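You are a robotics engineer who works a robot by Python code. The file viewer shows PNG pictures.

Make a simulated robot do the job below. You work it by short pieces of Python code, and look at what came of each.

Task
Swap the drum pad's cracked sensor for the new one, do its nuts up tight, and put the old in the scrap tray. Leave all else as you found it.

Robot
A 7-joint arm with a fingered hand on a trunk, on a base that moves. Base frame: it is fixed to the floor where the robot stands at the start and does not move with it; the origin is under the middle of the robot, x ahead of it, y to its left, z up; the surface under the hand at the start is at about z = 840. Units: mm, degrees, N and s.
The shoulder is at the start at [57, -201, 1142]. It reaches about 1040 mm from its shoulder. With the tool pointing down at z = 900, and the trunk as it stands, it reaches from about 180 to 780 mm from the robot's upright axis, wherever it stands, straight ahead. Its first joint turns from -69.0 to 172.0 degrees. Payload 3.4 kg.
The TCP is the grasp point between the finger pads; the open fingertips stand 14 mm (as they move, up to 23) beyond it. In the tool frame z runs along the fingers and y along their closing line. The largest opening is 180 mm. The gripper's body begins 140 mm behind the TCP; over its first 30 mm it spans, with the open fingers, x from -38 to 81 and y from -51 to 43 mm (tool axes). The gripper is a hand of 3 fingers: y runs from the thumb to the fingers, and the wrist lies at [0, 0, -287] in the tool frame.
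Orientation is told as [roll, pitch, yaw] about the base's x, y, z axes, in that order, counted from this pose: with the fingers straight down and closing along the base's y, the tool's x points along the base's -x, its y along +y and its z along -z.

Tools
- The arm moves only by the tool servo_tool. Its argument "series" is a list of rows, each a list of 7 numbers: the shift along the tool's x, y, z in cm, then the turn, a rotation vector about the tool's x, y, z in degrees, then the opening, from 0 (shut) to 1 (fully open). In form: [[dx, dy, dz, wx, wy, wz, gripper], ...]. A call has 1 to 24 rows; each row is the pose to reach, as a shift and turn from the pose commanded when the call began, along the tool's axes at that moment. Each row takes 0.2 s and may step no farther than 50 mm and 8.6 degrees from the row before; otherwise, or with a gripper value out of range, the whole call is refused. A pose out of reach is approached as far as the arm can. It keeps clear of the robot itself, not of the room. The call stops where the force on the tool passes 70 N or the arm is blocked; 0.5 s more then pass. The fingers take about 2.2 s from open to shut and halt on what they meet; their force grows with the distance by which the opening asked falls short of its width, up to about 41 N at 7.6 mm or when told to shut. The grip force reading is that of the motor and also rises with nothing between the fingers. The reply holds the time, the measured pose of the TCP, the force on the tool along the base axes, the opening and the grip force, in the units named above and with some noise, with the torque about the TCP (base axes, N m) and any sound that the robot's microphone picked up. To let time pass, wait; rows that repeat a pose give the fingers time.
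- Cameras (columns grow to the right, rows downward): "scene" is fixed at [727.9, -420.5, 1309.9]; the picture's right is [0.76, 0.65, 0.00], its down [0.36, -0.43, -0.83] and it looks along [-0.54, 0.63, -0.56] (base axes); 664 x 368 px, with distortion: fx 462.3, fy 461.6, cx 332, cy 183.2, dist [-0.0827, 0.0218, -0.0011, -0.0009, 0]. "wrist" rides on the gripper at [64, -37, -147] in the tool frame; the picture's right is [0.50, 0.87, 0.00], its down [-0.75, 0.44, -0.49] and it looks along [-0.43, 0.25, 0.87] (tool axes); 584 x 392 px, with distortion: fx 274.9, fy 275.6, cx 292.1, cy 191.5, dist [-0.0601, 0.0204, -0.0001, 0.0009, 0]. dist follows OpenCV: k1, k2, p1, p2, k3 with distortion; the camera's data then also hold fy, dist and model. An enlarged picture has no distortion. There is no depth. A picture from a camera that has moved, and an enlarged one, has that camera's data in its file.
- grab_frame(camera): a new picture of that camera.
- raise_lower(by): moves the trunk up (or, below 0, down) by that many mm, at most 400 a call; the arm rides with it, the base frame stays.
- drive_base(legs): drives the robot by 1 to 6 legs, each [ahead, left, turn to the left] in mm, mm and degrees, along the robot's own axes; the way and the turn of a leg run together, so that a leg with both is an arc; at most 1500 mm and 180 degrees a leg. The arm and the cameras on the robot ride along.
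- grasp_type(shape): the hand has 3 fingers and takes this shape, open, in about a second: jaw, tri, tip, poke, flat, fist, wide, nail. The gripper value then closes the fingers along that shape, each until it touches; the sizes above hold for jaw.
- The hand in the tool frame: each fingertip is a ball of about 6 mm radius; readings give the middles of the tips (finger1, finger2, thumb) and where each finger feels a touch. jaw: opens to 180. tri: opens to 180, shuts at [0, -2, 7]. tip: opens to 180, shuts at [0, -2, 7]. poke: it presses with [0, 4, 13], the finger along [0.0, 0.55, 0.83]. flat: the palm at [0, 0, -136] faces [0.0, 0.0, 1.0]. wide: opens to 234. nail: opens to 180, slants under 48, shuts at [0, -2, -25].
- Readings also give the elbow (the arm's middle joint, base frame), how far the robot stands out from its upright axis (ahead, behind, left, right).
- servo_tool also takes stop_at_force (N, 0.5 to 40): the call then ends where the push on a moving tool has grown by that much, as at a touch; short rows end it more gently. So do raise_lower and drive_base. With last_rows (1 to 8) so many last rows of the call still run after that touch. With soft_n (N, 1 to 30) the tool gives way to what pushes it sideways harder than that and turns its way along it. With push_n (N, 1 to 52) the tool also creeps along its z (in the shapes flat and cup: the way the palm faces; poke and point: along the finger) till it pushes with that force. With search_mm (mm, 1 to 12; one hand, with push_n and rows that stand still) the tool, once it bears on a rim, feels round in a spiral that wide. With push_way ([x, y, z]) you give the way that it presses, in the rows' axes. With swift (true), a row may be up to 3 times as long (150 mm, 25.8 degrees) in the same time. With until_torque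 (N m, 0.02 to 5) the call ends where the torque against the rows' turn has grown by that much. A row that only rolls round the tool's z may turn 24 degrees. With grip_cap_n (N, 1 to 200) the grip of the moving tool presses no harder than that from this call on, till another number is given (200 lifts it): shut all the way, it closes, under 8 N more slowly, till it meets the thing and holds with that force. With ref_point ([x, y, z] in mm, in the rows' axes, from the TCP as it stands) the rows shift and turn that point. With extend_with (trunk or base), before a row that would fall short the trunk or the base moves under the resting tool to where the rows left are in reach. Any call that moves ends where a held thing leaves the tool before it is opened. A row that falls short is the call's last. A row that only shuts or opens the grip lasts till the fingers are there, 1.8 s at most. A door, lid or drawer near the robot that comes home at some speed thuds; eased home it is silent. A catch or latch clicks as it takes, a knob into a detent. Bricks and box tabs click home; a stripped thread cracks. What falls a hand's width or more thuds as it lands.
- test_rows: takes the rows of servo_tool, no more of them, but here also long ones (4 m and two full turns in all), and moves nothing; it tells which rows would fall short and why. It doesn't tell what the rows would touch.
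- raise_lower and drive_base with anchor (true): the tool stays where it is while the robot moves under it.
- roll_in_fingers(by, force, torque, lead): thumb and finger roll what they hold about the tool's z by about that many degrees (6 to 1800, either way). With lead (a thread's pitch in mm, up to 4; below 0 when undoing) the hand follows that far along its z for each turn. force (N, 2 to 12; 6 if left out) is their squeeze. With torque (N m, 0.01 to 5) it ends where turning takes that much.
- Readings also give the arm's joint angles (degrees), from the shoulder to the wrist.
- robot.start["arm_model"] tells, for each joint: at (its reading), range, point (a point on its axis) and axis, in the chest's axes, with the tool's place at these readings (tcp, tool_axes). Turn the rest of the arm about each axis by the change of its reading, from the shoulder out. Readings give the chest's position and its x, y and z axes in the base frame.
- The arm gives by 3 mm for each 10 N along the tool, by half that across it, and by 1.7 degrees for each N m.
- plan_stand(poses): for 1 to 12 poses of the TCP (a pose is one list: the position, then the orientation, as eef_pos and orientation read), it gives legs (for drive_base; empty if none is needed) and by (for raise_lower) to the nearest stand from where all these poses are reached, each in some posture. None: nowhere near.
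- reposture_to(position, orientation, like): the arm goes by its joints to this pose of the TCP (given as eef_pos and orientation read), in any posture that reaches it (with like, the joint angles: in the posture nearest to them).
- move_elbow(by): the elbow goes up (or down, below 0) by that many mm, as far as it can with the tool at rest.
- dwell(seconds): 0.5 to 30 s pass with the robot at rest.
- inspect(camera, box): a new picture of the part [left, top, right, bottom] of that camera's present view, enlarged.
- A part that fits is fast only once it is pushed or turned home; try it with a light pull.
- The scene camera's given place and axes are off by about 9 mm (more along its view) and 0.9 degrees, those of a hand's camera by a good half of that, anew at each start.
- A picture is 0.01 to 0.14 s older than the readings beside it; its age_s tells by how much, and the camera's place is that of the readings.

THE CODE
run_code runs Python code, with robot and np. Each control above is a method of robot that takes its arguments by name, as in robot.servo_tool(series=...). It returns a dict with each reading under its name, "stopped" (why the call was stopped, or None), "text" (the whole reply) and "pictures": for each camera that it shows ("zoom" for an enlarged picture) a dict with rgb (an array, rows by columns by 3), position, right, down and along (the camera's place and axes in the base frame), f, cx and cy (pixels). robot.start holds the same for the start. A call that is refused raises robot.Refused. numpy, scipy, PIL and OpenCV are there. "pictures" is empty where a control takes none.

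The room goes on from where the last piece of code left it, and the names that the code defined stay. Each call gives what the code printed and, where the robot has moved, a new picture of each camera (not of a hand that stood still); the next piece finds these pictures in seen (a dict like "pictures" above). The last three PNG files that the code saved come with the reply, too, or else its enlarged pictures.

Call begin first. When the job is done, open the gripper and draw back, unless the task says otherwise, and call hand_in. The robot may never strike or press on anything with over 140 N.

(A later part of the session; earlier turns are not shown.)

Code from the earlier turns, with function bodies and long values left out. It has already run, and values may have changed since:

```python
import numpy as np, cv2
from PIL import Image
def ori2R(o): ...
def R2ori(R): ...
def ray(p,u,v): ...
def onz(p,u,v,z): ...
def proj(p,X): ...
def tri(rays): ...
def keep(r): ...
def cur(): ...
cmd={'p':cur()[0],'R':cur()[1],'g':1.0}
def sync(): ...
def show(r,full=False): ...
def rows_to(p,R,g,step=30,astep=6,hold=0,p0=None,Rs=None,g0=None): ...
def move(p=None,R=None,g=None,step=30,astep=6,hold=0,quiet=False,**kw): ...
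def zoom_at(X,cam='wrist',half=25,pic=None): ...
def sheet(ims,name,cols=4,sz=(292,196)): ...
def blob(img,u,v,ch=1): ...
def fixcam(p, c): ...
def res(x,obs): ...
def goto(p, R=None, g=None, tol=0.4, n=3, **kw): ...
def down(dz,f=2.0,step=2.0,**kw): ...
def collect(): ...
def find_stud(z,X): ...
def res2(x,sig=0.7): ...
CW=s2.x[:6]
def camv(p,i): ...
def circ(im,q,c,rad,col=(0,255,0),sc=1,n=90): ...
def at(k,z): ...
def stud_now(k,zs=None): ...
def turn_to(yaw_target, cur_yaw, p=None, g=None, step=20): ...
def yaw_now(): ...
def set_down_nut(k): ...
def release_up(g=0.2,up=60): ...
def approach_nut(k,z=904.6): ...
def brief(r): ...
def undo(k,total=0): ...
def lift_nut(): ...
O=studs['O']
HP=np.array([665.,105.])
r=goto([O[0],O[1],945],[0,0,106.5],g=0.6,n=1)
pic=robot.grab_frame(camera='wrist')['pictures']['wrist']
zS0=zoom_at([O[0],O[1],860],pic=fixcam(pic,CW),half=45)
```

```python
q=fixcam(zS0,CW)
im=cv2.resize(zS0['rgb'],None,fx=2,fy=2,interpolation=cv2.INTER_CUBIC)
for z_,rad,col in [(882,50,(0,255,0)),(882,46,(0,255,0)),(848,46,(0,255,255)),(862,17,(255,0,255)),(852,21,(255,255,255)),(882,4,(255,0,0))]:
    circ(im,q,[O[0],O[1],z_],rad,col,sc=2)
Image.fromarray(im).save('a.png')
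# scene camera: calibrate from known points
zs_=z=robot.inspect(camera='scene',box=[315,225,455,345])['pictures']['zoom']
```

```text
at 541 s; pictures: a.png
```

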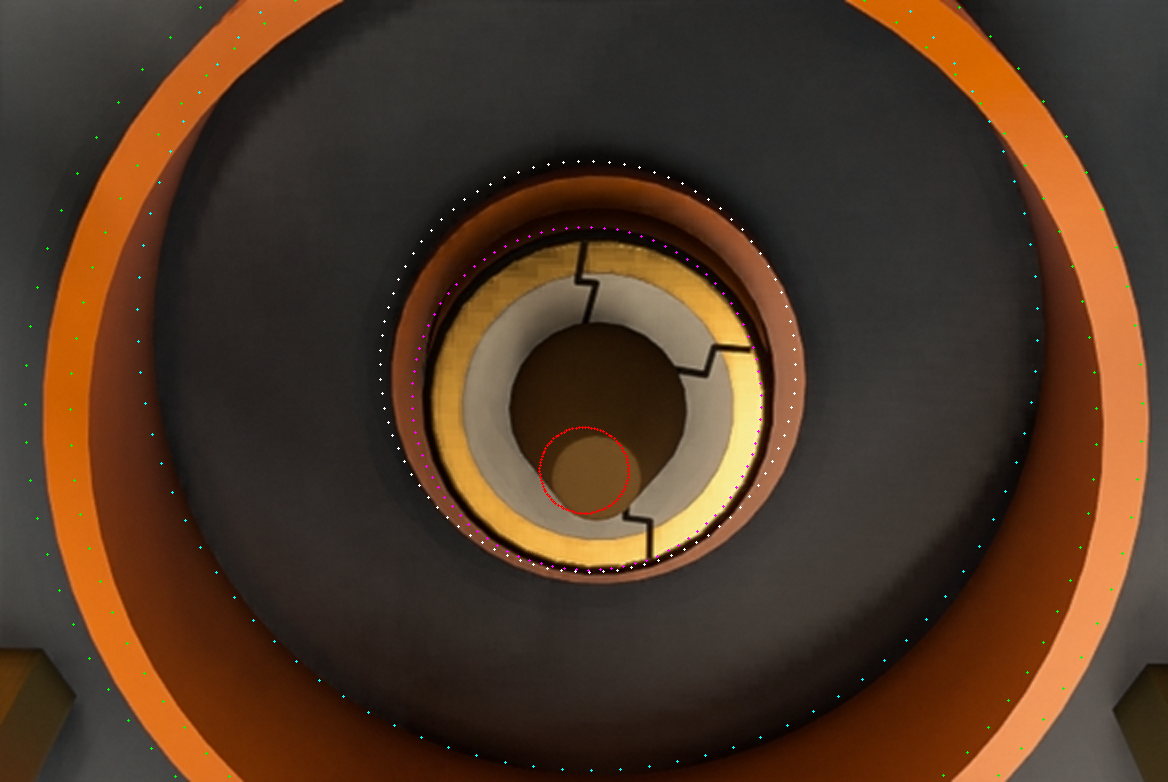

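```python
r=move([520,-170,1120],[0,0,100],g=0.22)
ims=[]
for sh in ['jaw','tri','tip']:
    r=keep(robot.grasp_type(shape=sh)); 
    r=move(g=0.21,hold=2,quiet=True); print(sh,r['gripper_width'],r['fingertips'])
    z=zoom_at(cur()[0]+[0,0,20],cam='scene',half=70); ims.append(z)
```

```text
t 542.7 pos [520.0, -171.9, 1118.6] ori [0.4, -0.2, 100.5] F [-0.6, 0.4, -0.4] T [0.04, -0.01, 0.01] w 38.4 ff 0.0 stop None
jaw 38.4 [[21.4, 12.2, 6.5], [-21.6, 12.4, 7.8], [0.3, -25.5, 6.9]]
tri 36.3 [[22.7, 13.0, 7.5], [-21.5, 12.8, 6.7], [0.0, -25.7, 8.3]]
tip 37.2 [[22.3, 12.1, 6.6], [-20.8, 11.9, 6.8], [-0.1, -24.7, 7.1]]
at 554 s; pictures: scene, wrist, 340_zoom.png, 344_zoom.png, 348_zoom.png
```

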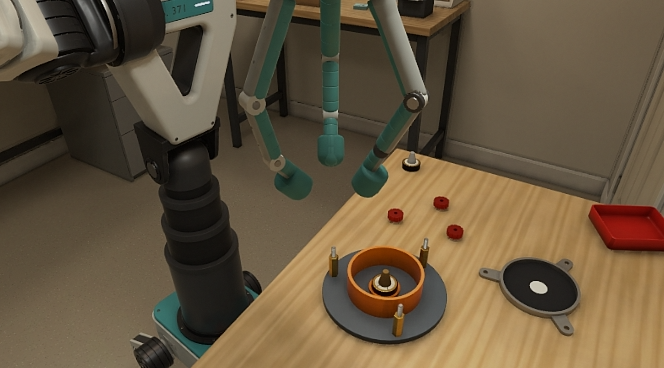

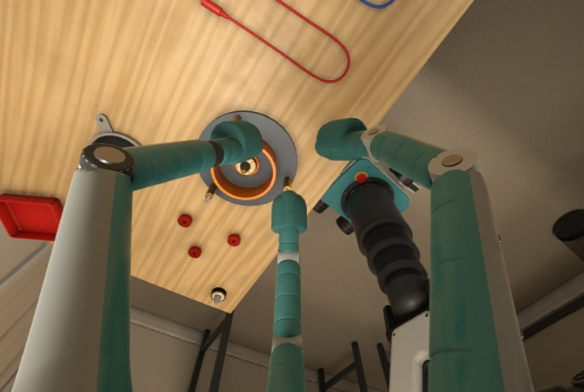

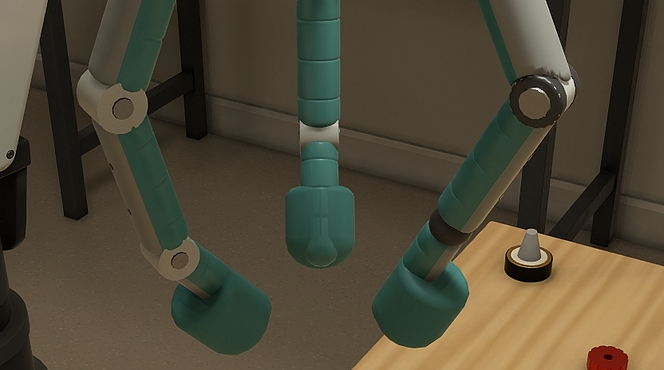

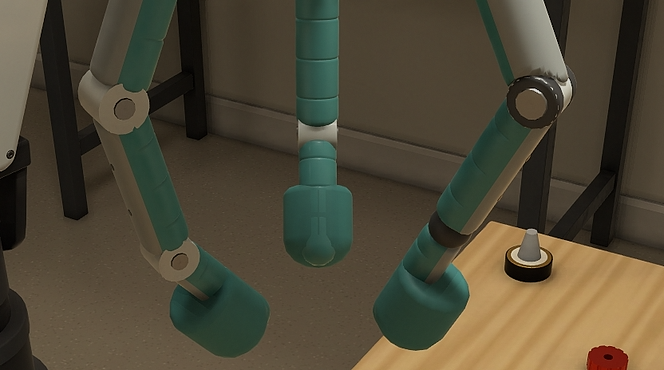

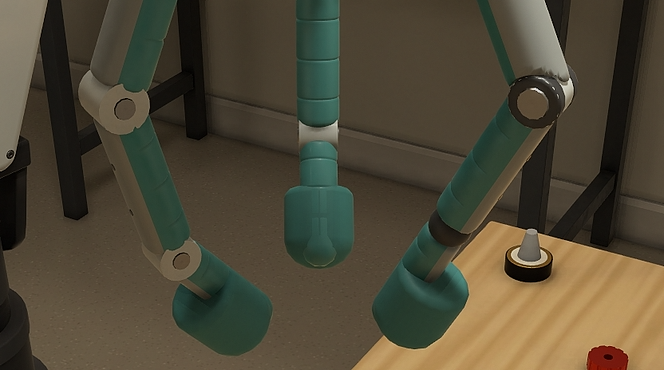

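```python
r=move([O[0],O[1],960],[0,0,106.5],g=0.14)
goto([O[0],O[1],915],n=2)
pic=robot.grab_frame(camera='wrist')['pictures']['wrist']
z=zoom_at([O[0],O[1],865],pic=fixcam(pic,CW),half=45)
r=down(915-879,f=2.5,step=2)
r=keep(robot.dwell(seconds=0.5)); print(r['text'])
z=robot.inspect(camera='scene',box=[345,240,425,305])
zz=robot.inspect(camera='wrist',box=[230,110,350,210])
```

```text
t 555.8 pos [501.2, -37.5, 959.1] ori [0.0, 0.0, 106.8] F [-0.7, 0.0, -0.2] T [0.0, 0.02, -0.01] w 24.8 ff 0.1 stop None
t 557.7 pos [501.0, -35.8, 913.9] ori [-0.1, -0.1, 106.8] F [0.1, -0.5, 0.0] T [0.01, 0.0, -0.01] w 24.8 ff 0.2 stop None
t 561.7 pos [501.4, -36.8, 879.4] ori [-0.1, -0.1, 106.8] F [-0.7, 0.1, -0.1] T [-0.01, 0.0, -0.01] w 24.8 ff 0.1 stop None
time: 562.2
eef_pos: [501.4, -36.9, 879.3]
orientation: [0.0, -0.1, 106.8]
ft_force: [0.2, -0.1, -0.2]
mean force: [0.08, -0.21, 0.07]
ft_torque: [-0.01, -0.02, 0.03]
gripper_width: 24.8
finger_force: 0.0
shape: tip
fingertips: [[16.3, 9.8, 7.2], [-17.4, 8.9, 7.5], [-0.5, -18.3, 6.3]]
joint angles: [103.5, 31.1, -100.3, 99.1, -84.3, 82.8, 50.2]
elbow: [392.4, -370.6, 1210.2]
trunk travel left (down, up): [-275.0, 267.0]
robot x, y, heading: [-0.6, 1.6, 0.1]
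stands out: [612.0, 256.0, 239.0, 450.0]
chest position: [33.9, -2.9, 1169.0]
chest axes: [[0.9951, 0.0003, -0.0992], [0.0, 1.0, 0.0033], [0.0992, -0.0032, 0.9951]]
at 562 s; pictures: scene, wrist, 355_zoom.png, 358_zoom.png, 359_zoom.png
```

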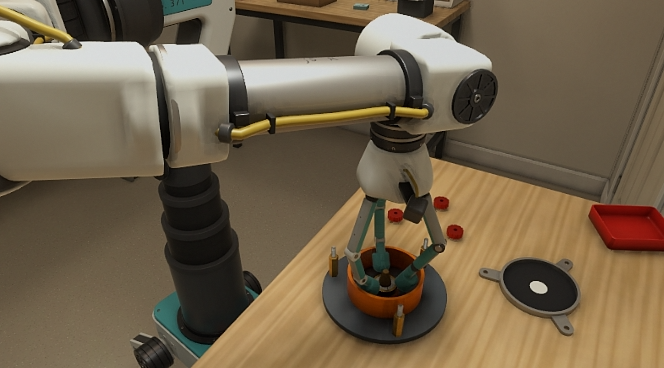

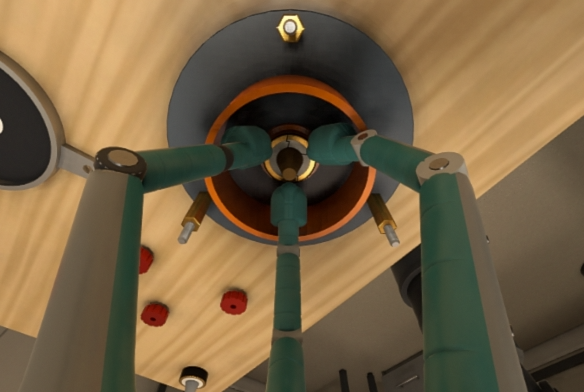

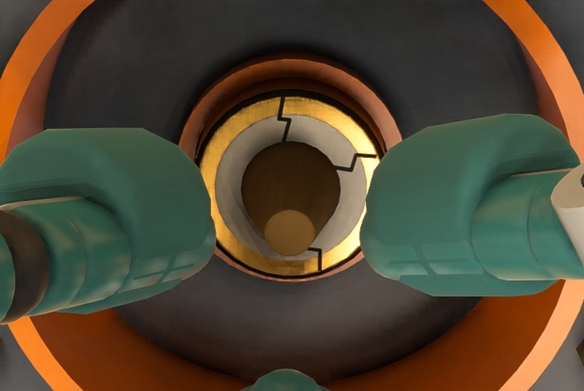

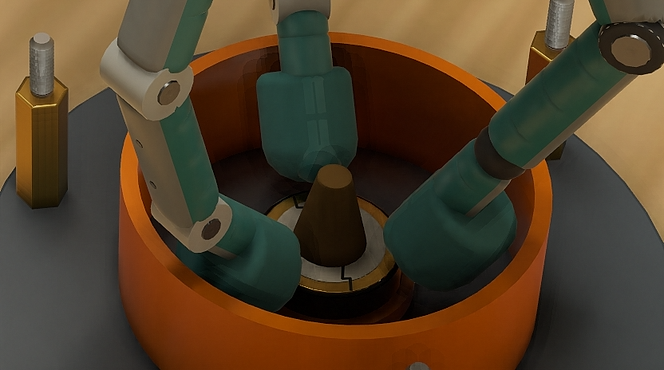

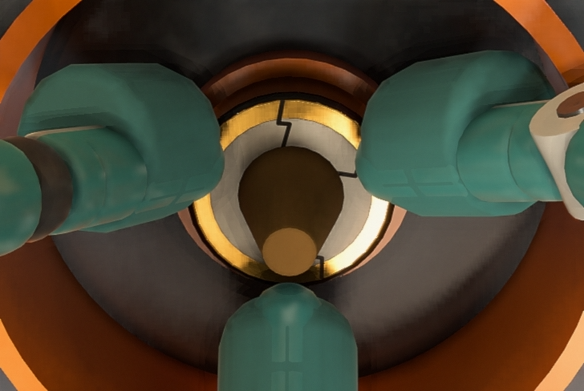

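```python
r=move(g=0.0,hold=3,grip_cap_n=6); print(r['text'])
old_pick=cur()
zOld=robot.inspect(camera='wrist',box=[230,110,350,210])['pictures']['zoom']
r=move(cmd['p']+[0,0,12],step=1.5,stop_at_force=5); print(r['text'])
z=robot.inspect(camera='scene',box=[345,235,425,305])
zz=robot.inspect(camera='wrist',box=[230,110,350,210])
```

```text
t 563.5 pos [501.3, -37.0, 879.3] ori [0.0, -0.1, 106.8] F [-0.1, -0.1, -1.0] T [-0.01, -0.03, -0.01] w 11.9 ff 5.3 stop None
time: 563.5
eef_pos: [501.3, -37.0, 879.3]
orientation: [0.0, -0.1, 106.8]
ft_force: [-0.1, -0.1, -1.0]
mean force: [0.01, 0.15, 0.16]
ft_torque: [-0.01, -0.03, -0.01]
gripper_width: 11.9
finger_force: 5.3
shape: tip
fingertips: [[9.3, 4.4, 6.8], [-9.9, 4.7, 7.7], [-0.4, -11.4, 5.6]]
touch: [[5.9, 2.8, 8.3], [-5.8, 2.8, 7.9], [0.0, -7.1, 6.8]]
joint angles: [103.5, 31.1, -100.3, 99.1, -84.2, 82.8, 50.2]
elbow: [392.4, -370.6, 1210.2]
joints allow a turn about the tool's z of: [120.0, -220.0]
trunk travel left (down, up): [-275.0, 267.0]
robot x, y, heading: [-0.6, 1.6, 0.1]
stands out: [612.0, 256.0, 239.0, 450.0]
chest position: [33.8, -2.9, 1169.0]
chest axes: [[0.9951, 0.0003, -0.0992], [0.0, 1.0, 0.0033], [0.0992, -0.0033, 0.9951]]
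t 565.4 pos [501.2, -37.5, 890.4] ori [-0.1, -0.1, 106.8] F [-0.6, -0.2, -0.2] T [-0.03, -0.02, -0.05] w 11.4 ff 6.3 stop None
time: 565.4
eef_pos: [501.2, -37.5, 890.4]
orientation: [-0.1, -0.1, 106.8]
ft_force: [-0.6, -0.2, -0.2]
ft_torque: [-0.03, -0.02, -0.05]
gripper_width: 11.4
finger_force: 6.3
shape: tip
fingertips: [[9.3, 4.4, 6.8], [-9.9, 4.7, 7.7], [-0.4, -11.4, 5.6]]
touch: [[5.8, 3.0, 8.0], [-5.5, 2.9, 8.2], [0.1, -7.8, 7.3]]
joint angles: [104.3, 31.2, -99.7, 99.1, -83.5, 83.7, 50.2]
elbow: [393.1, -372.0, 1215.4]
joints allow a turn about the tool's z of: [120.0, -220.0]
trunk travel left (down, up): [-275.0, 267.0]
robot x, y, heading: [-0.6, 1.6, 0.1]
stands out: [611.0, 256.0, 239.0, 450.0]
chest position: [33.9, -2.8, 1169.0]
chest axes: [[0.9951, 0.0003, -0.0992], [0.0, 1.0, 0.0032], [0.0992, -0.0032, 0.9951]]
at 565 s; pictures: scene, wrist, 362_zoom.png, 364_zoom.png, 365_zoom.png
```

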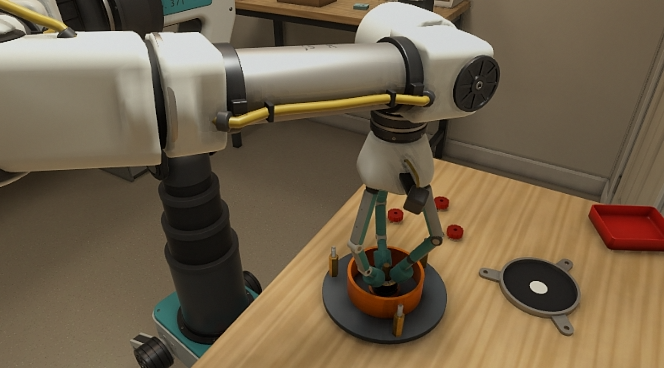

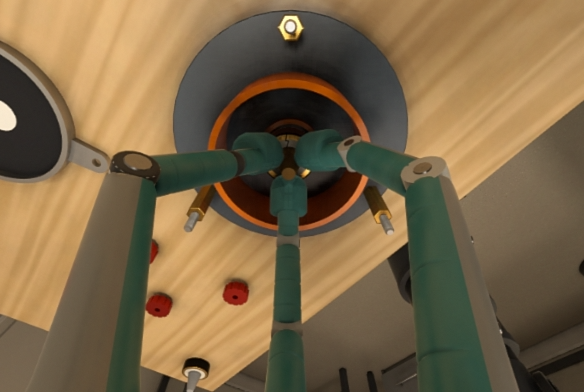

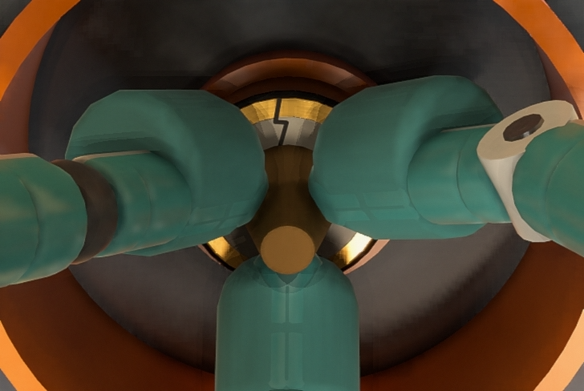

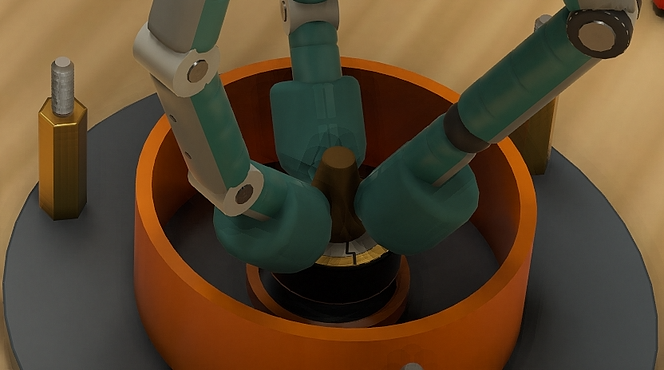

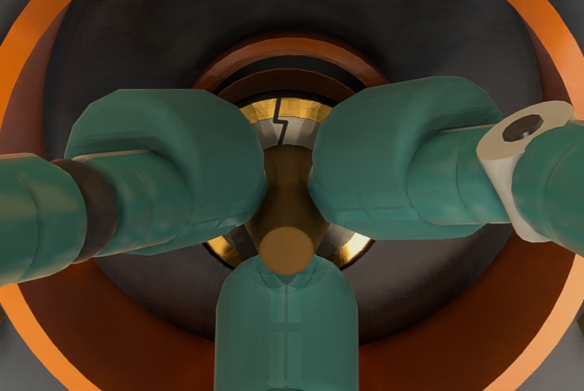

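```python
r=move(cmd['p']+[0,0,75],step=8)
r=move([590,130,965],step=15)
z=robot.inspect(camera='scene',box=[355,258,415,305])
zt_s=robot.inspect(camera='scene',box=[574,190,664,262])['pictures']['zoom']
pic=robot.grab_frame(camera='wrist')['pictures']['wrist']
print(proj(pic,[740,315,860]))
print(robot.plan_stand(poses=[[740,315,875,0,0,106.5],[740,315,940,0,0,106.5]])['text'])
print(robot.test_rows(series=rows_to([740,315,875],ori2R([0,0,106.5]),0.0))['text'])
```

```text
t 567.9 pos [501.8, -37.7, 966.1] ori [-0.1, -0.1, 106.8] F [0.8, 0.0, -0.3] T [-0.01, 0.05, 0.01] w 11.4 ff 5.8 stop None
t 571.1 pos [590.1, 129.9, 965.2] ori [0.1, -0.1, 106.8] F [-0.7, 0.6, -0.3] T [-0.02, 0.06, -0.01] w 11.4 ff 6.0 stop None
[[ 54.0361104  145.49019542]]
legs: [[150.0, 150.0, 0.0], [0.0, 0.0, 15.0]]
by: 0.0
would fall short: row 5, 6, 7, 8, 9 (row 5: joint 2 at its end (1 is at the shoulder); short by 23.0 mm and 0.0 degrees; no clear posture reaches the last pose from here; it does with the base 141.0 mm ahead and 141.0 to the left; with extend_with the robot looks for a place from which the rows are in reach)
fingertips at the last pose, as now bent (base frame): [[736.0, 305.0, 869.0], [731.0, 323.0, 869.0], [749.0, 318.0, 869.0]]
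at 571 s; pictures: scene, wrist, 369_zoom.png, 370_zoom.png
```

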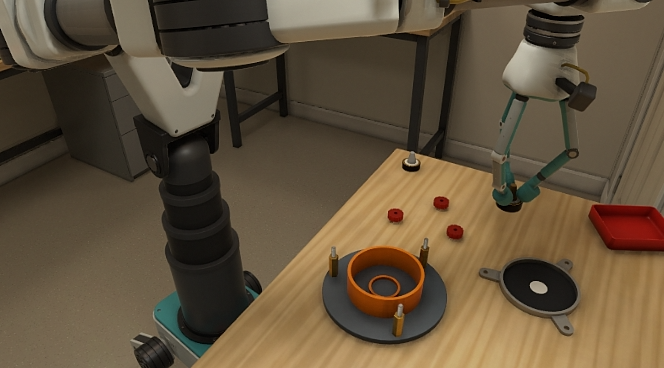

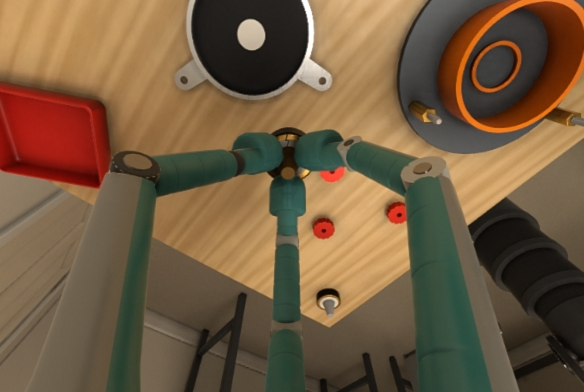

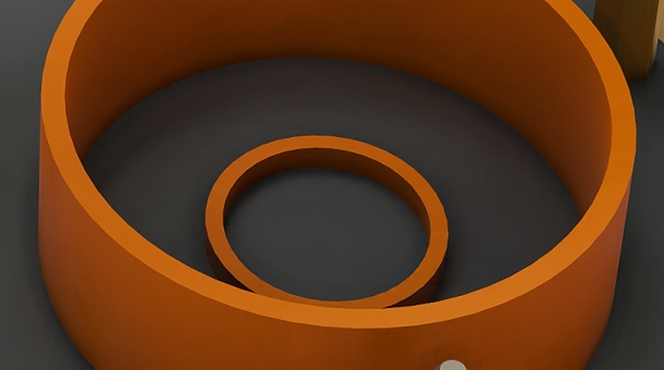

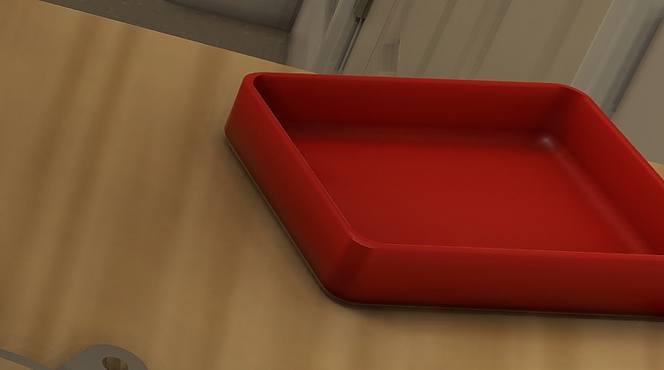

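```python
for uv in [(245,74),(577,86),(362,245)]: print(onz(zt_s,*uv,865))
q=fixcam(pic,CW)
for uv in [(101,101),(108,188),(0,83)]: print(onz(q,*uv,865))
r=keep(robot.drive_base(legs=[[0,0,20]],anchor=True)); print(r['text']); sync()
```

```text
[669.05464917 313.17981022 865.        ]
[753.50980029 376.339718   865.        ]
[719.57970719 244.43434907 865.        ]
[720.04676659 239.86602908 865.        ]
[670.57193815 316.91681288 865.        ]
[789.75413798 291.47832519 865.        ]
time: 574.6
eef_pos: [590.8, 127.1, 965.5]
orientation: [0.4, -0.1, 107.0]
ft_force: [0.0, 1.1, -0.3]
ft_torque: [0.0, -0.01, -0.03]
gripper_width: 11.3
finger_force: 5.8
shape: tip
fingertips: [[9.3, 4.4, 6.8], [-9.9, 4.7, 7.7], [0.1, -10.8, 7.4]]
touch: [[6.3, 3.4, 8.7], [-5.0, 2.9, 8.1], [0.4, -7.2, 7.1]]
joint angles: [108.7, 30.3, -98.3, 79.8, -78.3, 90.8, 51.7]
elbow: [491.0, -214.2, 1246.6]
trunk travel left (down, up): [-277.0, 265.0]
robot x, y, heading: [-3.0, 0.3, 19.6]
stands out: [698.0, 284.0, 265.0, 450.0]
chest position: [30.7, 6.7, 1171.3]
chest axes: [[0.9356, 0.3395, -0.0972], [-0.3408, 0.9401, 0.0034], [0.0926, 0.0299, 0.9953]]
at 575 s; pictures: scene, wrist
```

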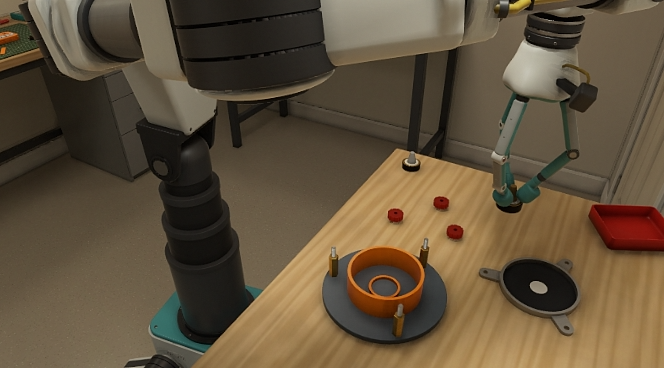

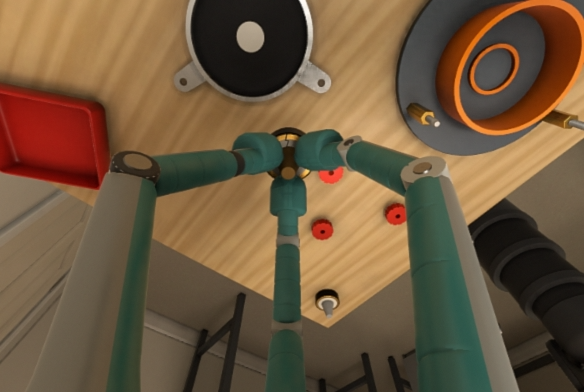

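```python
r=keep(robot.drive_base(legs=[[0,0,24]],anchor=True)); print(r['text']); sync()
print(robot.test_rows(series=rows_to([733,305,940],ori2R([0,0,106.5]),0.0))['text'])
print(robot.test_rows(series=rows_to([733,305,872],ori2R([0,0,106.5]),0.0))['text'])
```

```text
time: 578.6
eef_pos: [591.4, 130.0, 967.0]
orientation: [0.4, -0.1, 107.3]
ft_force: [-1.0, 0.8, 0.1]
ft_torque: [0.0, -0.01, -0.03]
gripper_width: 11.3
finger_force: 6.0
shape: tip
fingertips: [[9.3, 4.4, 6.8], [-9.9, 4.7, 7.7], [0.1, -10.8, 7.4]]
touch: [[5.6, 2.8, 8.6], [-6.0, 3.3, 7.9], [-0.3, -6.4, 6.6]]
joint angles: [111.1, 64.6, -97.7, 97.9, -82.4, 95.7, 60.1]
elbow: [540.8, -221.9, 1217.0]
trunk travel left (down, up): [-277.0, 265.0]
robot x, y, heading: [-2.5, 0.5, 44.2]
stands out: [600.0, 287.0, 263.0, 615.0]
chest position: [26.5, 16.4, 1170.9]
chest axes: [[0.7138, 0.6937, -0.0963], [-0.6966, 0.7175, 0.0054], [0.0728, 0.0632, 0.9953]]
every row is in reach
fingertips at the last pose, as now bent (base frame): [[730.0, 295.0, 932.0], [725.0, 313.0, 932.0], [743.0, 308.0, 932.0]]
every row is in reach
fingertips at the last pose, as now bent (base frame): [[730.0, 295.0, 864.0], [725.0, 313.0, 864.0], [743.0, 308.0, 864.0]]
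at 579 s; pictures: scene, wrist
```

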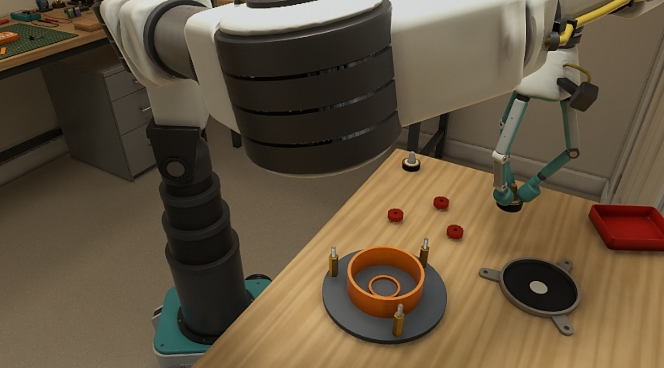

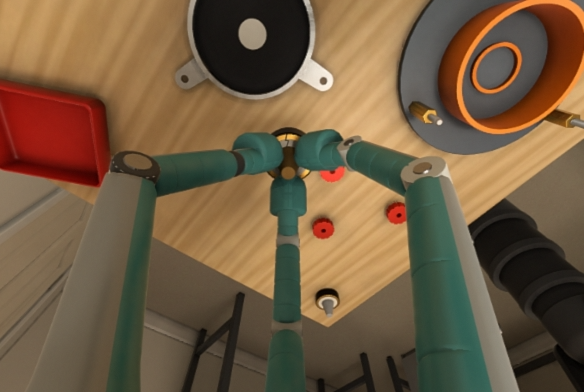

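```python
r=goto([735,307,950],[0,0,106.5],step=15,n=1)
r=goto([735,307,910],step=10,n=0)
z=robot.inspect(camera='scene',box=[560,150,664,262])
```

```text
t 583.2 pos [732.8, 306.5, 950.4] ori [-0.1, -0.1, 106.4] F [0.2, -0.2, -0.4] T [-0.03, 0.01, -0.05] w 11.3 ff 6.2 stop None
t 584.7 pos [737.1, 308.2, 911.0] ori [-0.1, -0.1, 106.4] F [0.5, -0.7, -0.4] T [0.01, -0.01, 0.02] w 11.3 ff 5.7 stop None
at 585 s; pictures: scene, wrist, 384_zoom.png
```

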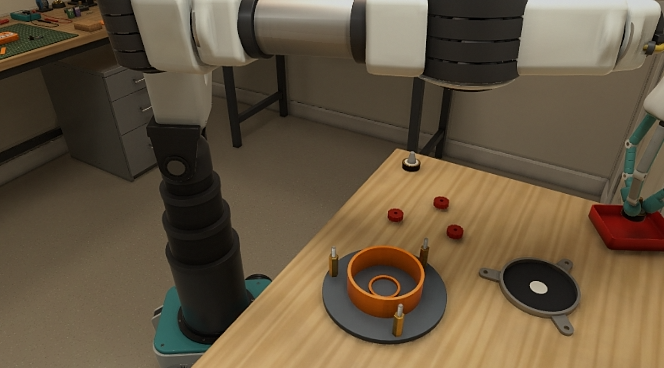

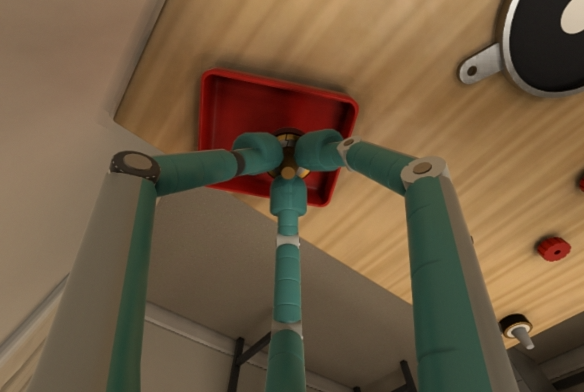

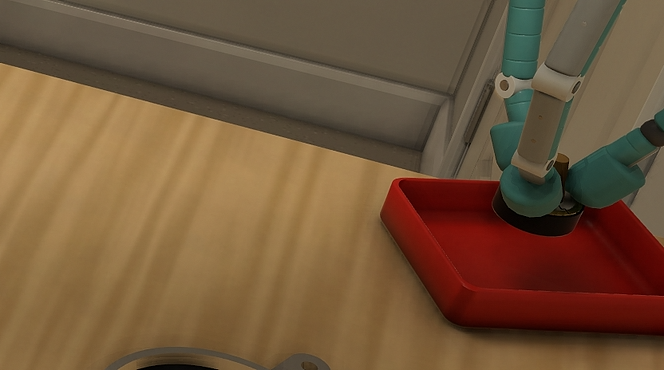

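```python
r=move([737,308,888],step=5)
r=down(22,f=1.8,step=1.0)
z=robot.inspect(camera='scene',box=[574,180,664,262])
if r['stopped'] and r['eef_pos'][2]<880:
    r=move(g=0.13,hold=3)
    r=move(cmd['p']+[0,0,75],step=6)
    z=robot.inspect(camera='scene',box=[574,180,664,262])
```

```text
t 586.2 pos [736.8, 308.2, 888.9] ori [-0.1, -0.1, 106.4] F [0.8, -0.4, 0.3] T [0.0, -0.02, -0.02] w 11.3 ff 5.5 stop None
STOPPED: stopped in row 17: the force on the tool changed by as much as was asked; the commanded pose now lies on the row's line, as far along as the tool got
t 590.2 pos [736.4, 306.5, 872.7] ori [-0.1, -0.1, 106.4] F [0.4, 0.6, 1.2] T [0.03, -0.02, 0.02] w 11.3 ff 6.0 stop stopped in row 17: the force on the tool changed by as much as was asked; the commanded pose now lies on the row's line, as far along as the tool got
t 591.9 pos [736.3, 308.3, 872.1] ori [-0.1, -0.2, 106.4] F [0.1, 0.3, 0.0] T [-0.02, -0.02, 0.02] w 22.3 ff 0.0 stop None
t 595.2 pos [736.6, 308.0, 948.0] ori [-0.1, -0.2, 106.4] F [0.1, -0.9, 0.4] T [0.02, -0.02, -0.02] w 22.3 ff 0.0 stop None
at 595 s; pictures: scene, wrist, 388_zoom.png, 391_zoom.png
```

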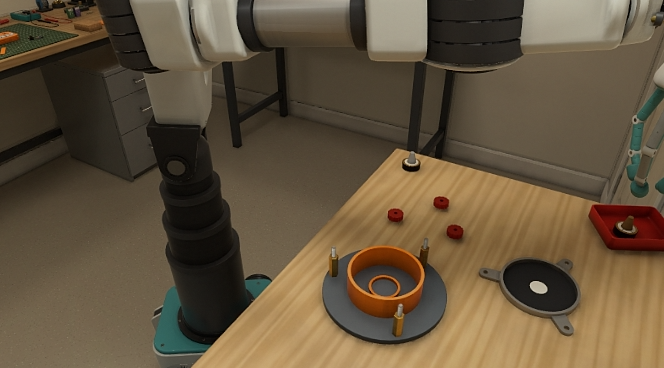

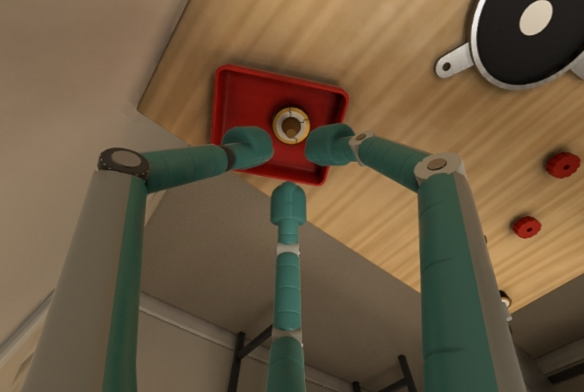

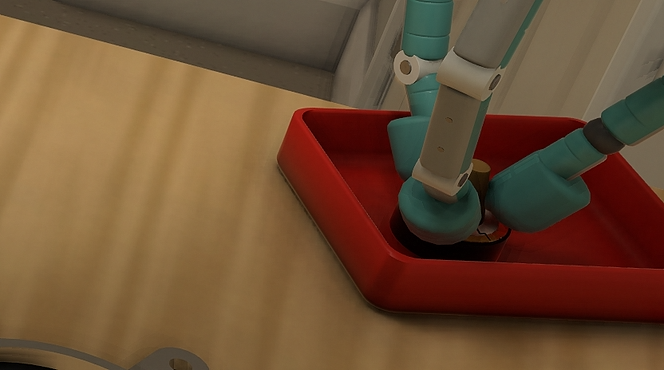

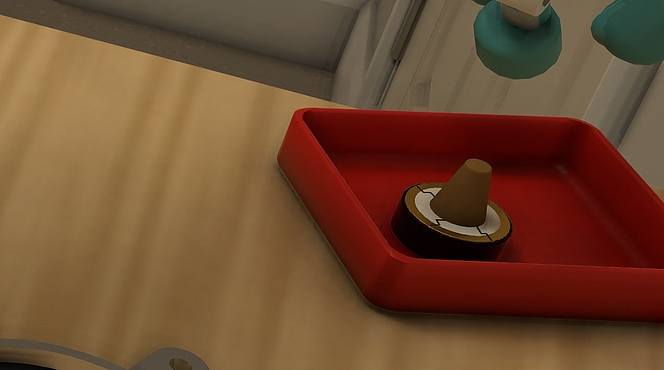

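```python
r=move([600,270,960],step=25)
r=goto([355,260,940],[0,0,136.5],g=0.2,step=25,n=1); print(r['text'])
pic=robot.grab_frame(camera='wrist')['pictures']['wrist']
zN=zoom_at([355,260,860],pic=fixcam(pic,CW),half=40)
zN2=robot.inspect(camera='scene',box=[380,125,445,185])
```

```text
t 596.9 pos [600.9, 270.5, 960.9] ori [-0.2, 0.0, 106.4] F [0.0, -0.4, 0.8] T [0.0, -0.01, -0.01] w 22.3 ff 0.1 stop None
t 600.2 pos [353.0, 261.1, 939.3] ori [0.3, -0.1, 136.6] F [-0.2, 0.2, 0.2] T [-0.02, -0.01, 0.02] w 34.2 ff 0.1 stop None
time: 600.2
eef_pos: [353.0, 261.1, 939.3]
orientation: [0.3, -0.1, 136.6]
ft_force: [-0.2, 0.2, 0.2]
ft_torque: [-0.02, -0.01, 0.02]
gripper_width: 34.2
finger_force: 0.1
shape: tip
fingertips: [[20.8, 12.0, 6.9], [-20.3, 11.7, 6.4], [-0.3, -23.4, 7.2]]
joint angles: [103.8, 36.7, -92.9, 110.9, -82.4, 89.9, 71.5]
elbow: [550.8, -32.8, 1228.3]
joints allow a turn about the tool's z of: [100.0, -240.0]
trunk travel left (down, up): [-285.0, 257.0]
robot x, y, heading: [-2.5, 0.5, 44.1]
stands out: [547.0, 286.0, 263.0, 477.0]
chest position: [24.6, 17.5, 1179.1]
chest axes: [[0.7146, 0.6938, -0.0893], [-0.6964, 0.7177, 0.0035], [0.0665, 0.0597, 0.996]]
at 600 s; pictures: scene, wrist, 397_zoom.png, 398_zoom.png
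```

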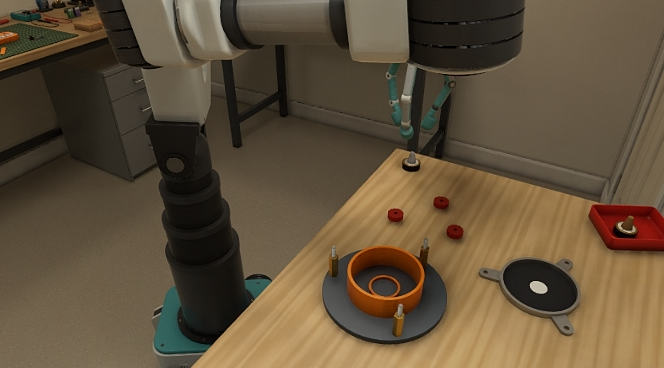

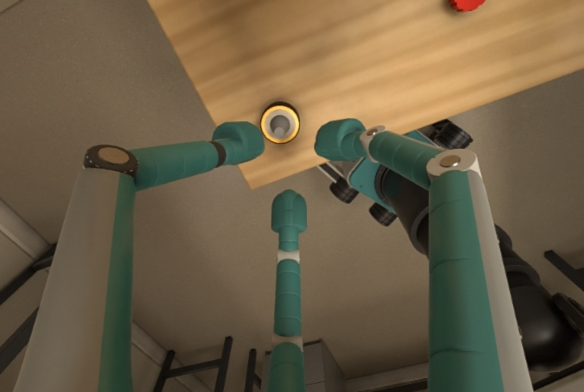

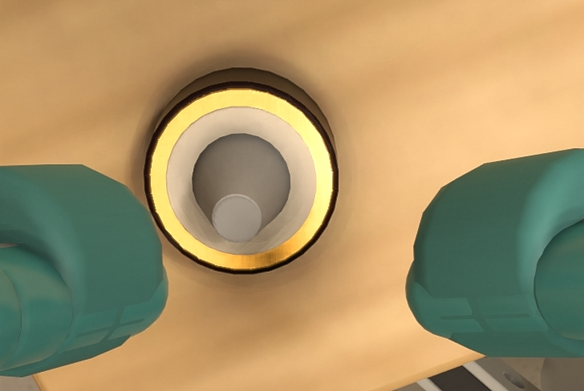

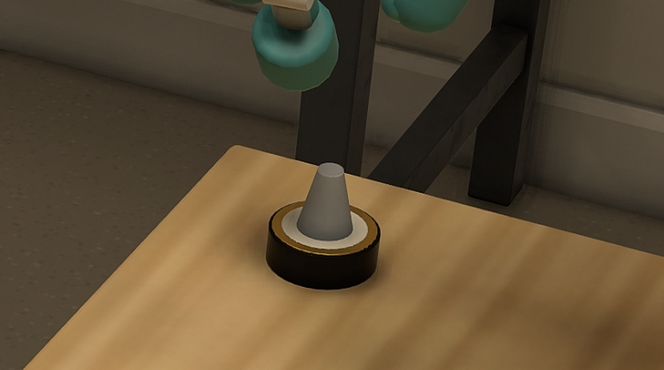

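```python
q=fixcam(zN,CW)
a=onz(q,241,179,854); b=onz(q,237,218,874); print(a,b)
NS=(a+b)/2
goto([NS[0],NS[1],905],[0,0,136.5],g=0.14,n=2)
r=down(905-871.5,f=2.5,step=2)
r=keep(robot.dwell(seconds=0.5)); print(r['text'])
z=robot.inspect(camera='scene',box=[380,125,445,185])
zz=robot.inspect(camera='wrist',box=[230,110,350,210])['pictures']['zoom']
```

```text
[358.53926293 268.39367392 854.        ] [357.94959116 268.46301266 874.        ]
t 602.3 pos [359.1, 269.3, 904.4] ori [0.3, -0.1, 136.6] F [0.2, 0.3, 0.0] T [-0.01, 0.0, 0.02] w 23.6 ff 0.2 stop None
t 606.3 pos [357.7, 269.9, 871.3] ori [0.3, -0.1, 136.6] F [-1.5, 1.1, -0.2] T [-0.02, -0.02, 0.02] w 23.6 ff 0.0 stop None
time: 606.8
eef_pos: [357.7, 269.7, 871.4]
orientation: [0.3, -0.1, 136.6]
ft_force: [0.3, -0.4, 1.1]
mean force: [-0.26, 0.05, -0.15]
ft_torque: [0.0, -0.01, -0.01]
gripper_width: 23.6
finger_force: 0.0
shape: tip
fingertips: [[16.7, 9.2, 7.5], [-16.9, 10.3, 6.9], [0.3, -19.2, 7.9]]
joint angles: [97.8, 36.1, -96.0, 109.7, -89.2, 85.3, 71.0]
elbow: [549.7, -27.9, 1188.1]
trunk travel left (down, up): [-285.0, 257.0]
robot x, y, heading: [-2.5, 0.5, 44.1]
stands out: [557.0, 286.0, 263.0, 475.0]
chest position: [24.6, 17.5, 1179.1]
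chest axes: [[0.7146, 0.6938, -0.0893], [-0.6964, 0.7177, 0.0035], [0.0665, 0.0597, 0.996]]
at 607 s; pictures: scene, wrist, 405_zoom.png, 406_zoom.png
```

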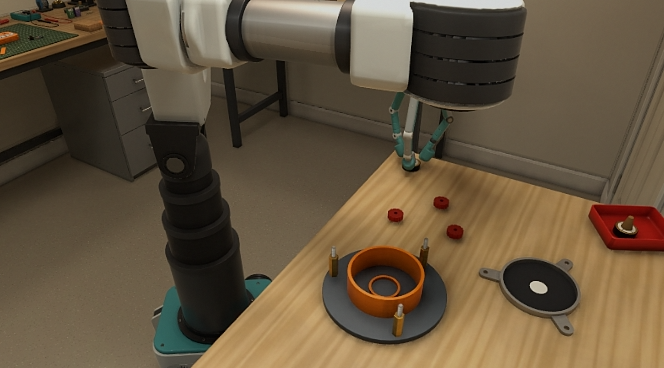

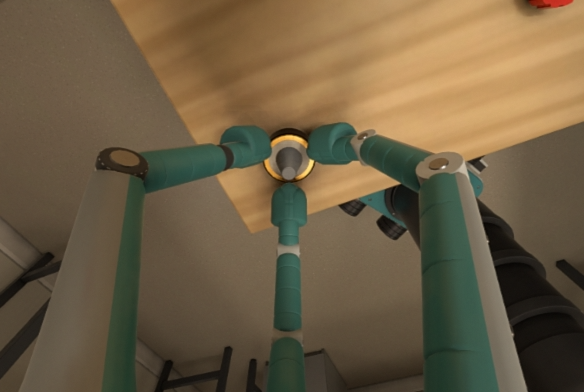

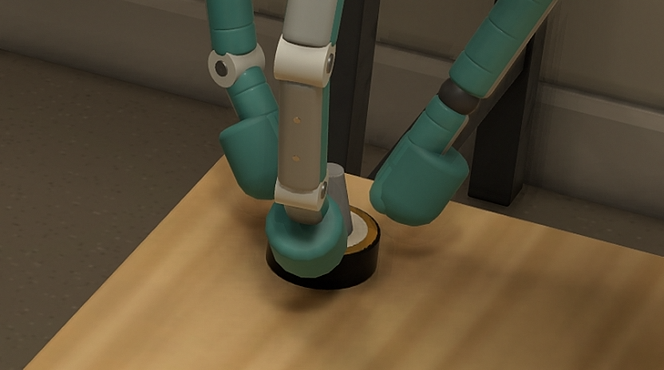

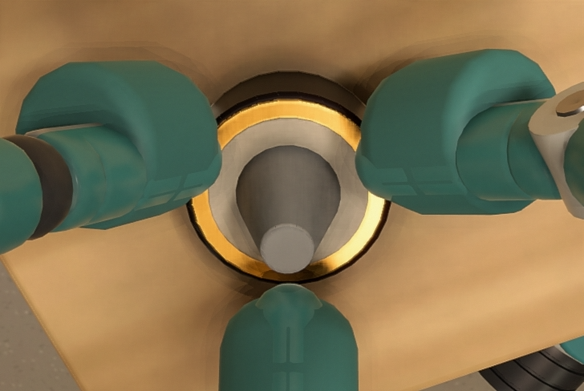

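```python
r=move(g=0.0,hold=3,grip_cap_n=6); print(r.get('touch'))
r=move(cmd['p']+[0,0,12],step=1.5,stop_at_force=5); print(r.get('touch'))
zNew=robot.inspect(camera='wrist',box=[230,110,350,210])['pictures']['zoom']
assert 8<r['gripper_width']<15
r=move(cmd['p']+[0,0,80],step=8)
r=move([520,110,965],[0,0,106.5],step=15)
r=keep(robot.drive_base(legs=[[0,0,-44]],anchor=True)); print(r['text']); sync()
z=zoom_at(cur()[0]+[0,0,-10],cam='scene',half=35)
```

```text
t 608.2 pos [357.7, 269.7, 871.4] ori [0.3, -0.1, 136.6] F [0.1, -0.2, -0.1] T [-0.03, -0.02, 0.0] w 7.9 ff 3.9 stop None
[[6.3, 4.5, 8.1], [-6.0, 4.2, 7.7], [-0.4, -4.9, 8.0]]
t 610.7 pos [359.5, 268.4, 882.8] ori [0.3, -0.1, 136.6] F [0.0, -0.8, -0.3] T [-0.02, 0.03, -0.01] w 8.5 ff 5.1 stop None
[[5.5, 3.9, 8.4], [-6.6, 4.4, 8.3], [-0.2, -4.5, 8.3]]
t 613.4 pos [359.4, 270.5, 962.9] ori [0.3, -0.1, 136.6] F [-0.2, 0.2, -1.0] T [-0.01, -0.01, -0.04] w 8.4 ff 5.5 stop None
t 617.1 pos [520.4, 109.3, 966.3] ori [0.2, 0.0, 106.6] F [-0.1, -0.4, -0.4] T [0.02, 0.02, 0.03] w 8.4 ff 5.0 stop None
time: 623.7
eef_pos: [519.4, 113.5, 967.0]
orientation: [0.1, -0.2, 107.0]
ft_force: [-0.2, 0.8, 1.4]
ft_torque: [0.04, 0.01, 0.01]
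gripper_width: 7.8
finger_force: 5.9
shape: tip
fingertips: [[8.8, 4.7, 6.9], [-9.8, 5.9, 7.1], [0.3, -8.7, 7.0]]
touch: [[5.6, 3.3, 8.4], [-5.5, 3.9, 7.5], [0.3, -4.9, 7.4]]
joint angles: [103.9, 9.9, -91.1, 79.5, -81.4, 92.0, 53.2]
elbow: [427.8, -234.5, 1239.7]
trunk travel left (down, up): [-286.0, 256.0]
robot x, y, heading: [-2.7, -1.4, 0.6]
stands out: [630.0, 256.0, 238.0, 305.0]
chest position: [29.2, -1.5, 1179.0]
chest axes: [[0.996, 0.0111, -0.0888], [-0.011, 0.9999, 0.0018], [0.0889, -0.0009, 0.996]]
at 624 s; pictures: scene, wrist, 410_zoom.png, 415_zoom.png
```

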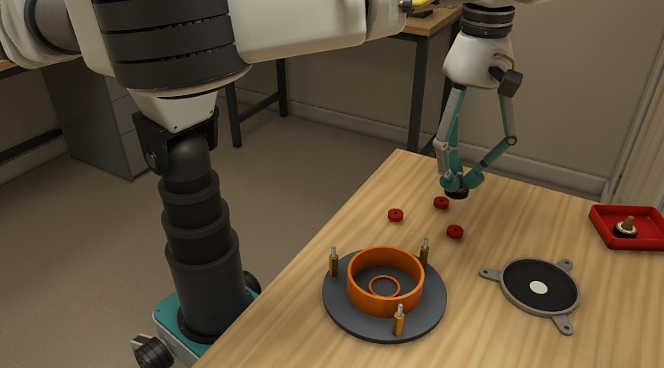

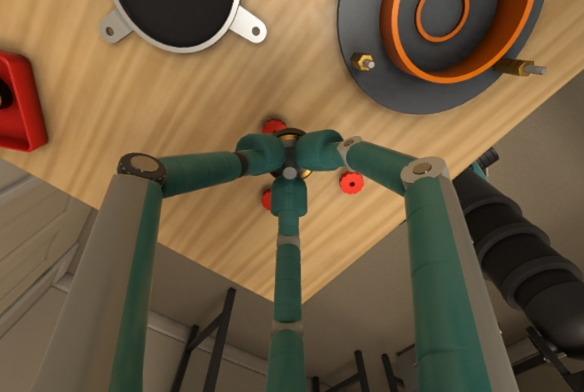

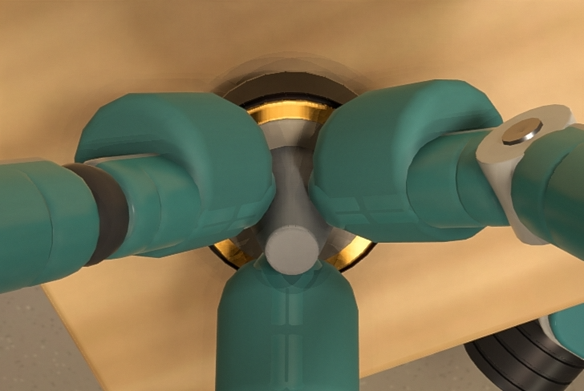

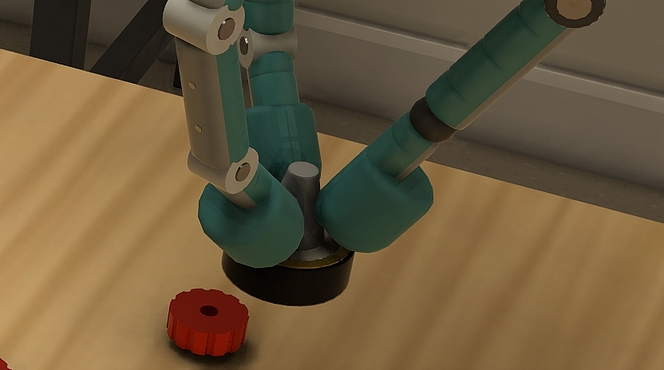

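```python
r=move([O[0],O[1],965],[0,0,106.8],step=15)
r=goto([O[0],O[1],925],step=8,n=1)
r=move([O[0],O[1],890.4],step=3,stop_at_force=3)
def overlay_now(box=[230,100,350,210],sc=2,extra=None,name='a.png',off=np.zeros(3)):
    z=robot.inspect(camera='wrist',box=box)['pictures']['zoom']
    q=fixcam(z,CW); q['position']=q['position']+off
    im=cv2.resize(z['rgb'],None,fx=sc,fy=sc,interpolation=cv2.INTER_CUBIC)
    for c,rad,col in extra: circ(im,q,c,rad,col,sc=sc,n=120)
    Image.fromarray(im).save(name); return z
p=cur()[0]
z=overlay_now(extra=[([O[0],O[1],853],21,(0,255,0)),([O[0],O[1],853],18,(0,255,255)),([p[0],p[1],p[2]-17.3],17,(255,0,255)),([p[0],p[1],p[2]-31.3],17,(255,255,0)),([p[0],p[1],p[2]+2.7],4,(255,0,0)),([O[0],O[1],880],46,(255,255,255))])
zz=robot.inspect(camera='scene',box=[345,235,425,305])['pictures']['zoom']
Image.fromarray(zz['rgb']).save('b.png')
```

```text
t 626.4 pos [502.0, -38.2, 962.1] ori [-0.1, -0.3, 106.9] F [-0.6, 0.2, -0.7] T [0.02, -0.04, 0.0] w 8.1 ff 6.0 stop None
t 628.6 pos [501.2, -35.6, 923.4] ori [0.0, -0.2, 107.0] F [0.3, -0.4, -0.3] T [0.0, -0.01, -0.01] w 8.1 ff 5.9 stop None
t 631.4 pos [500.7, -36.7, 891.6] ori [0.1, -0.2, 107.0] F [-0.1, 0.8, -0.2] T [-0.02, -0.02, 0.01] w 8.1 ff 5.8 stop None
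at 631 s; pictures: scene, wrist, a.png, b.png
```

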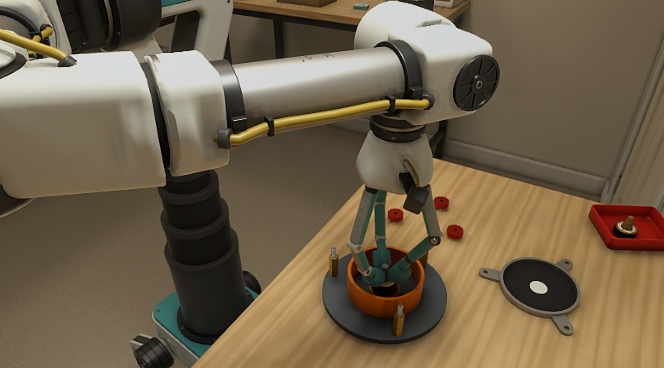

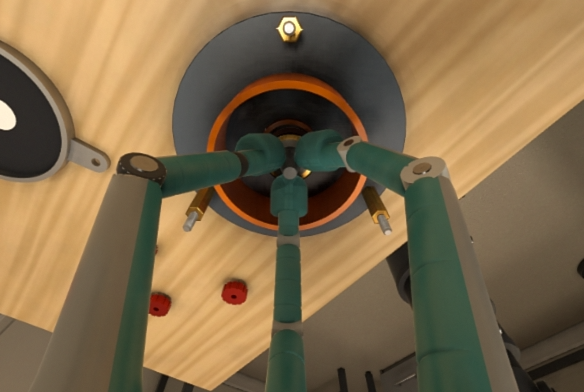

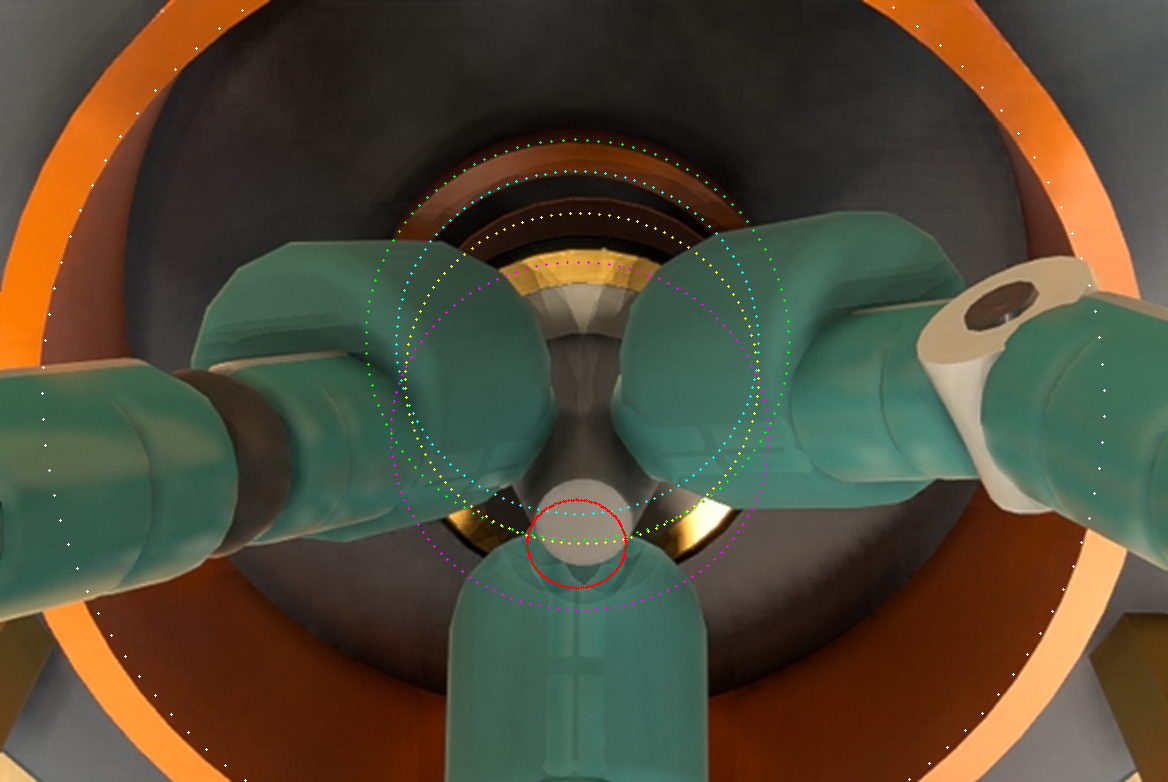

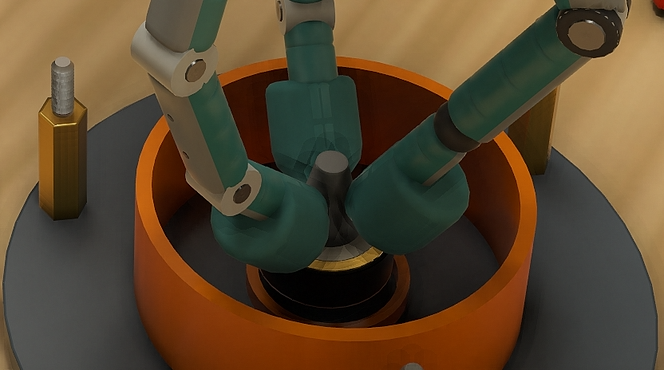

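```python
sync()
r=move(cmd['p']+[0.5,1.1,-4.5],step=1.2,stop_at_force=2)
p=cur()[0]
z=overlay_now(box=[250,110,330,190],extra=[([O[0],O[1],853],21,(0,255,0)),([O[0],O[1],853],18,(0,255,255))])
zz=robot.inspect(camera='scene',box=[358,258,412,305])['pictures']['zoom']
Image.fromarray(zz['rgb']).save('b.png')
```

```text
t 632.8 pos [502.6, -37.4, 886.1] ori [0.0, -0.2, 107.0] F [-0.4, -0.2, 0.0] T [-0.03, 0.0, 0.02] w 6.5 ff 5.9 stop None
at 633 s; pictures: scene, wrist, a.png, b.png
```

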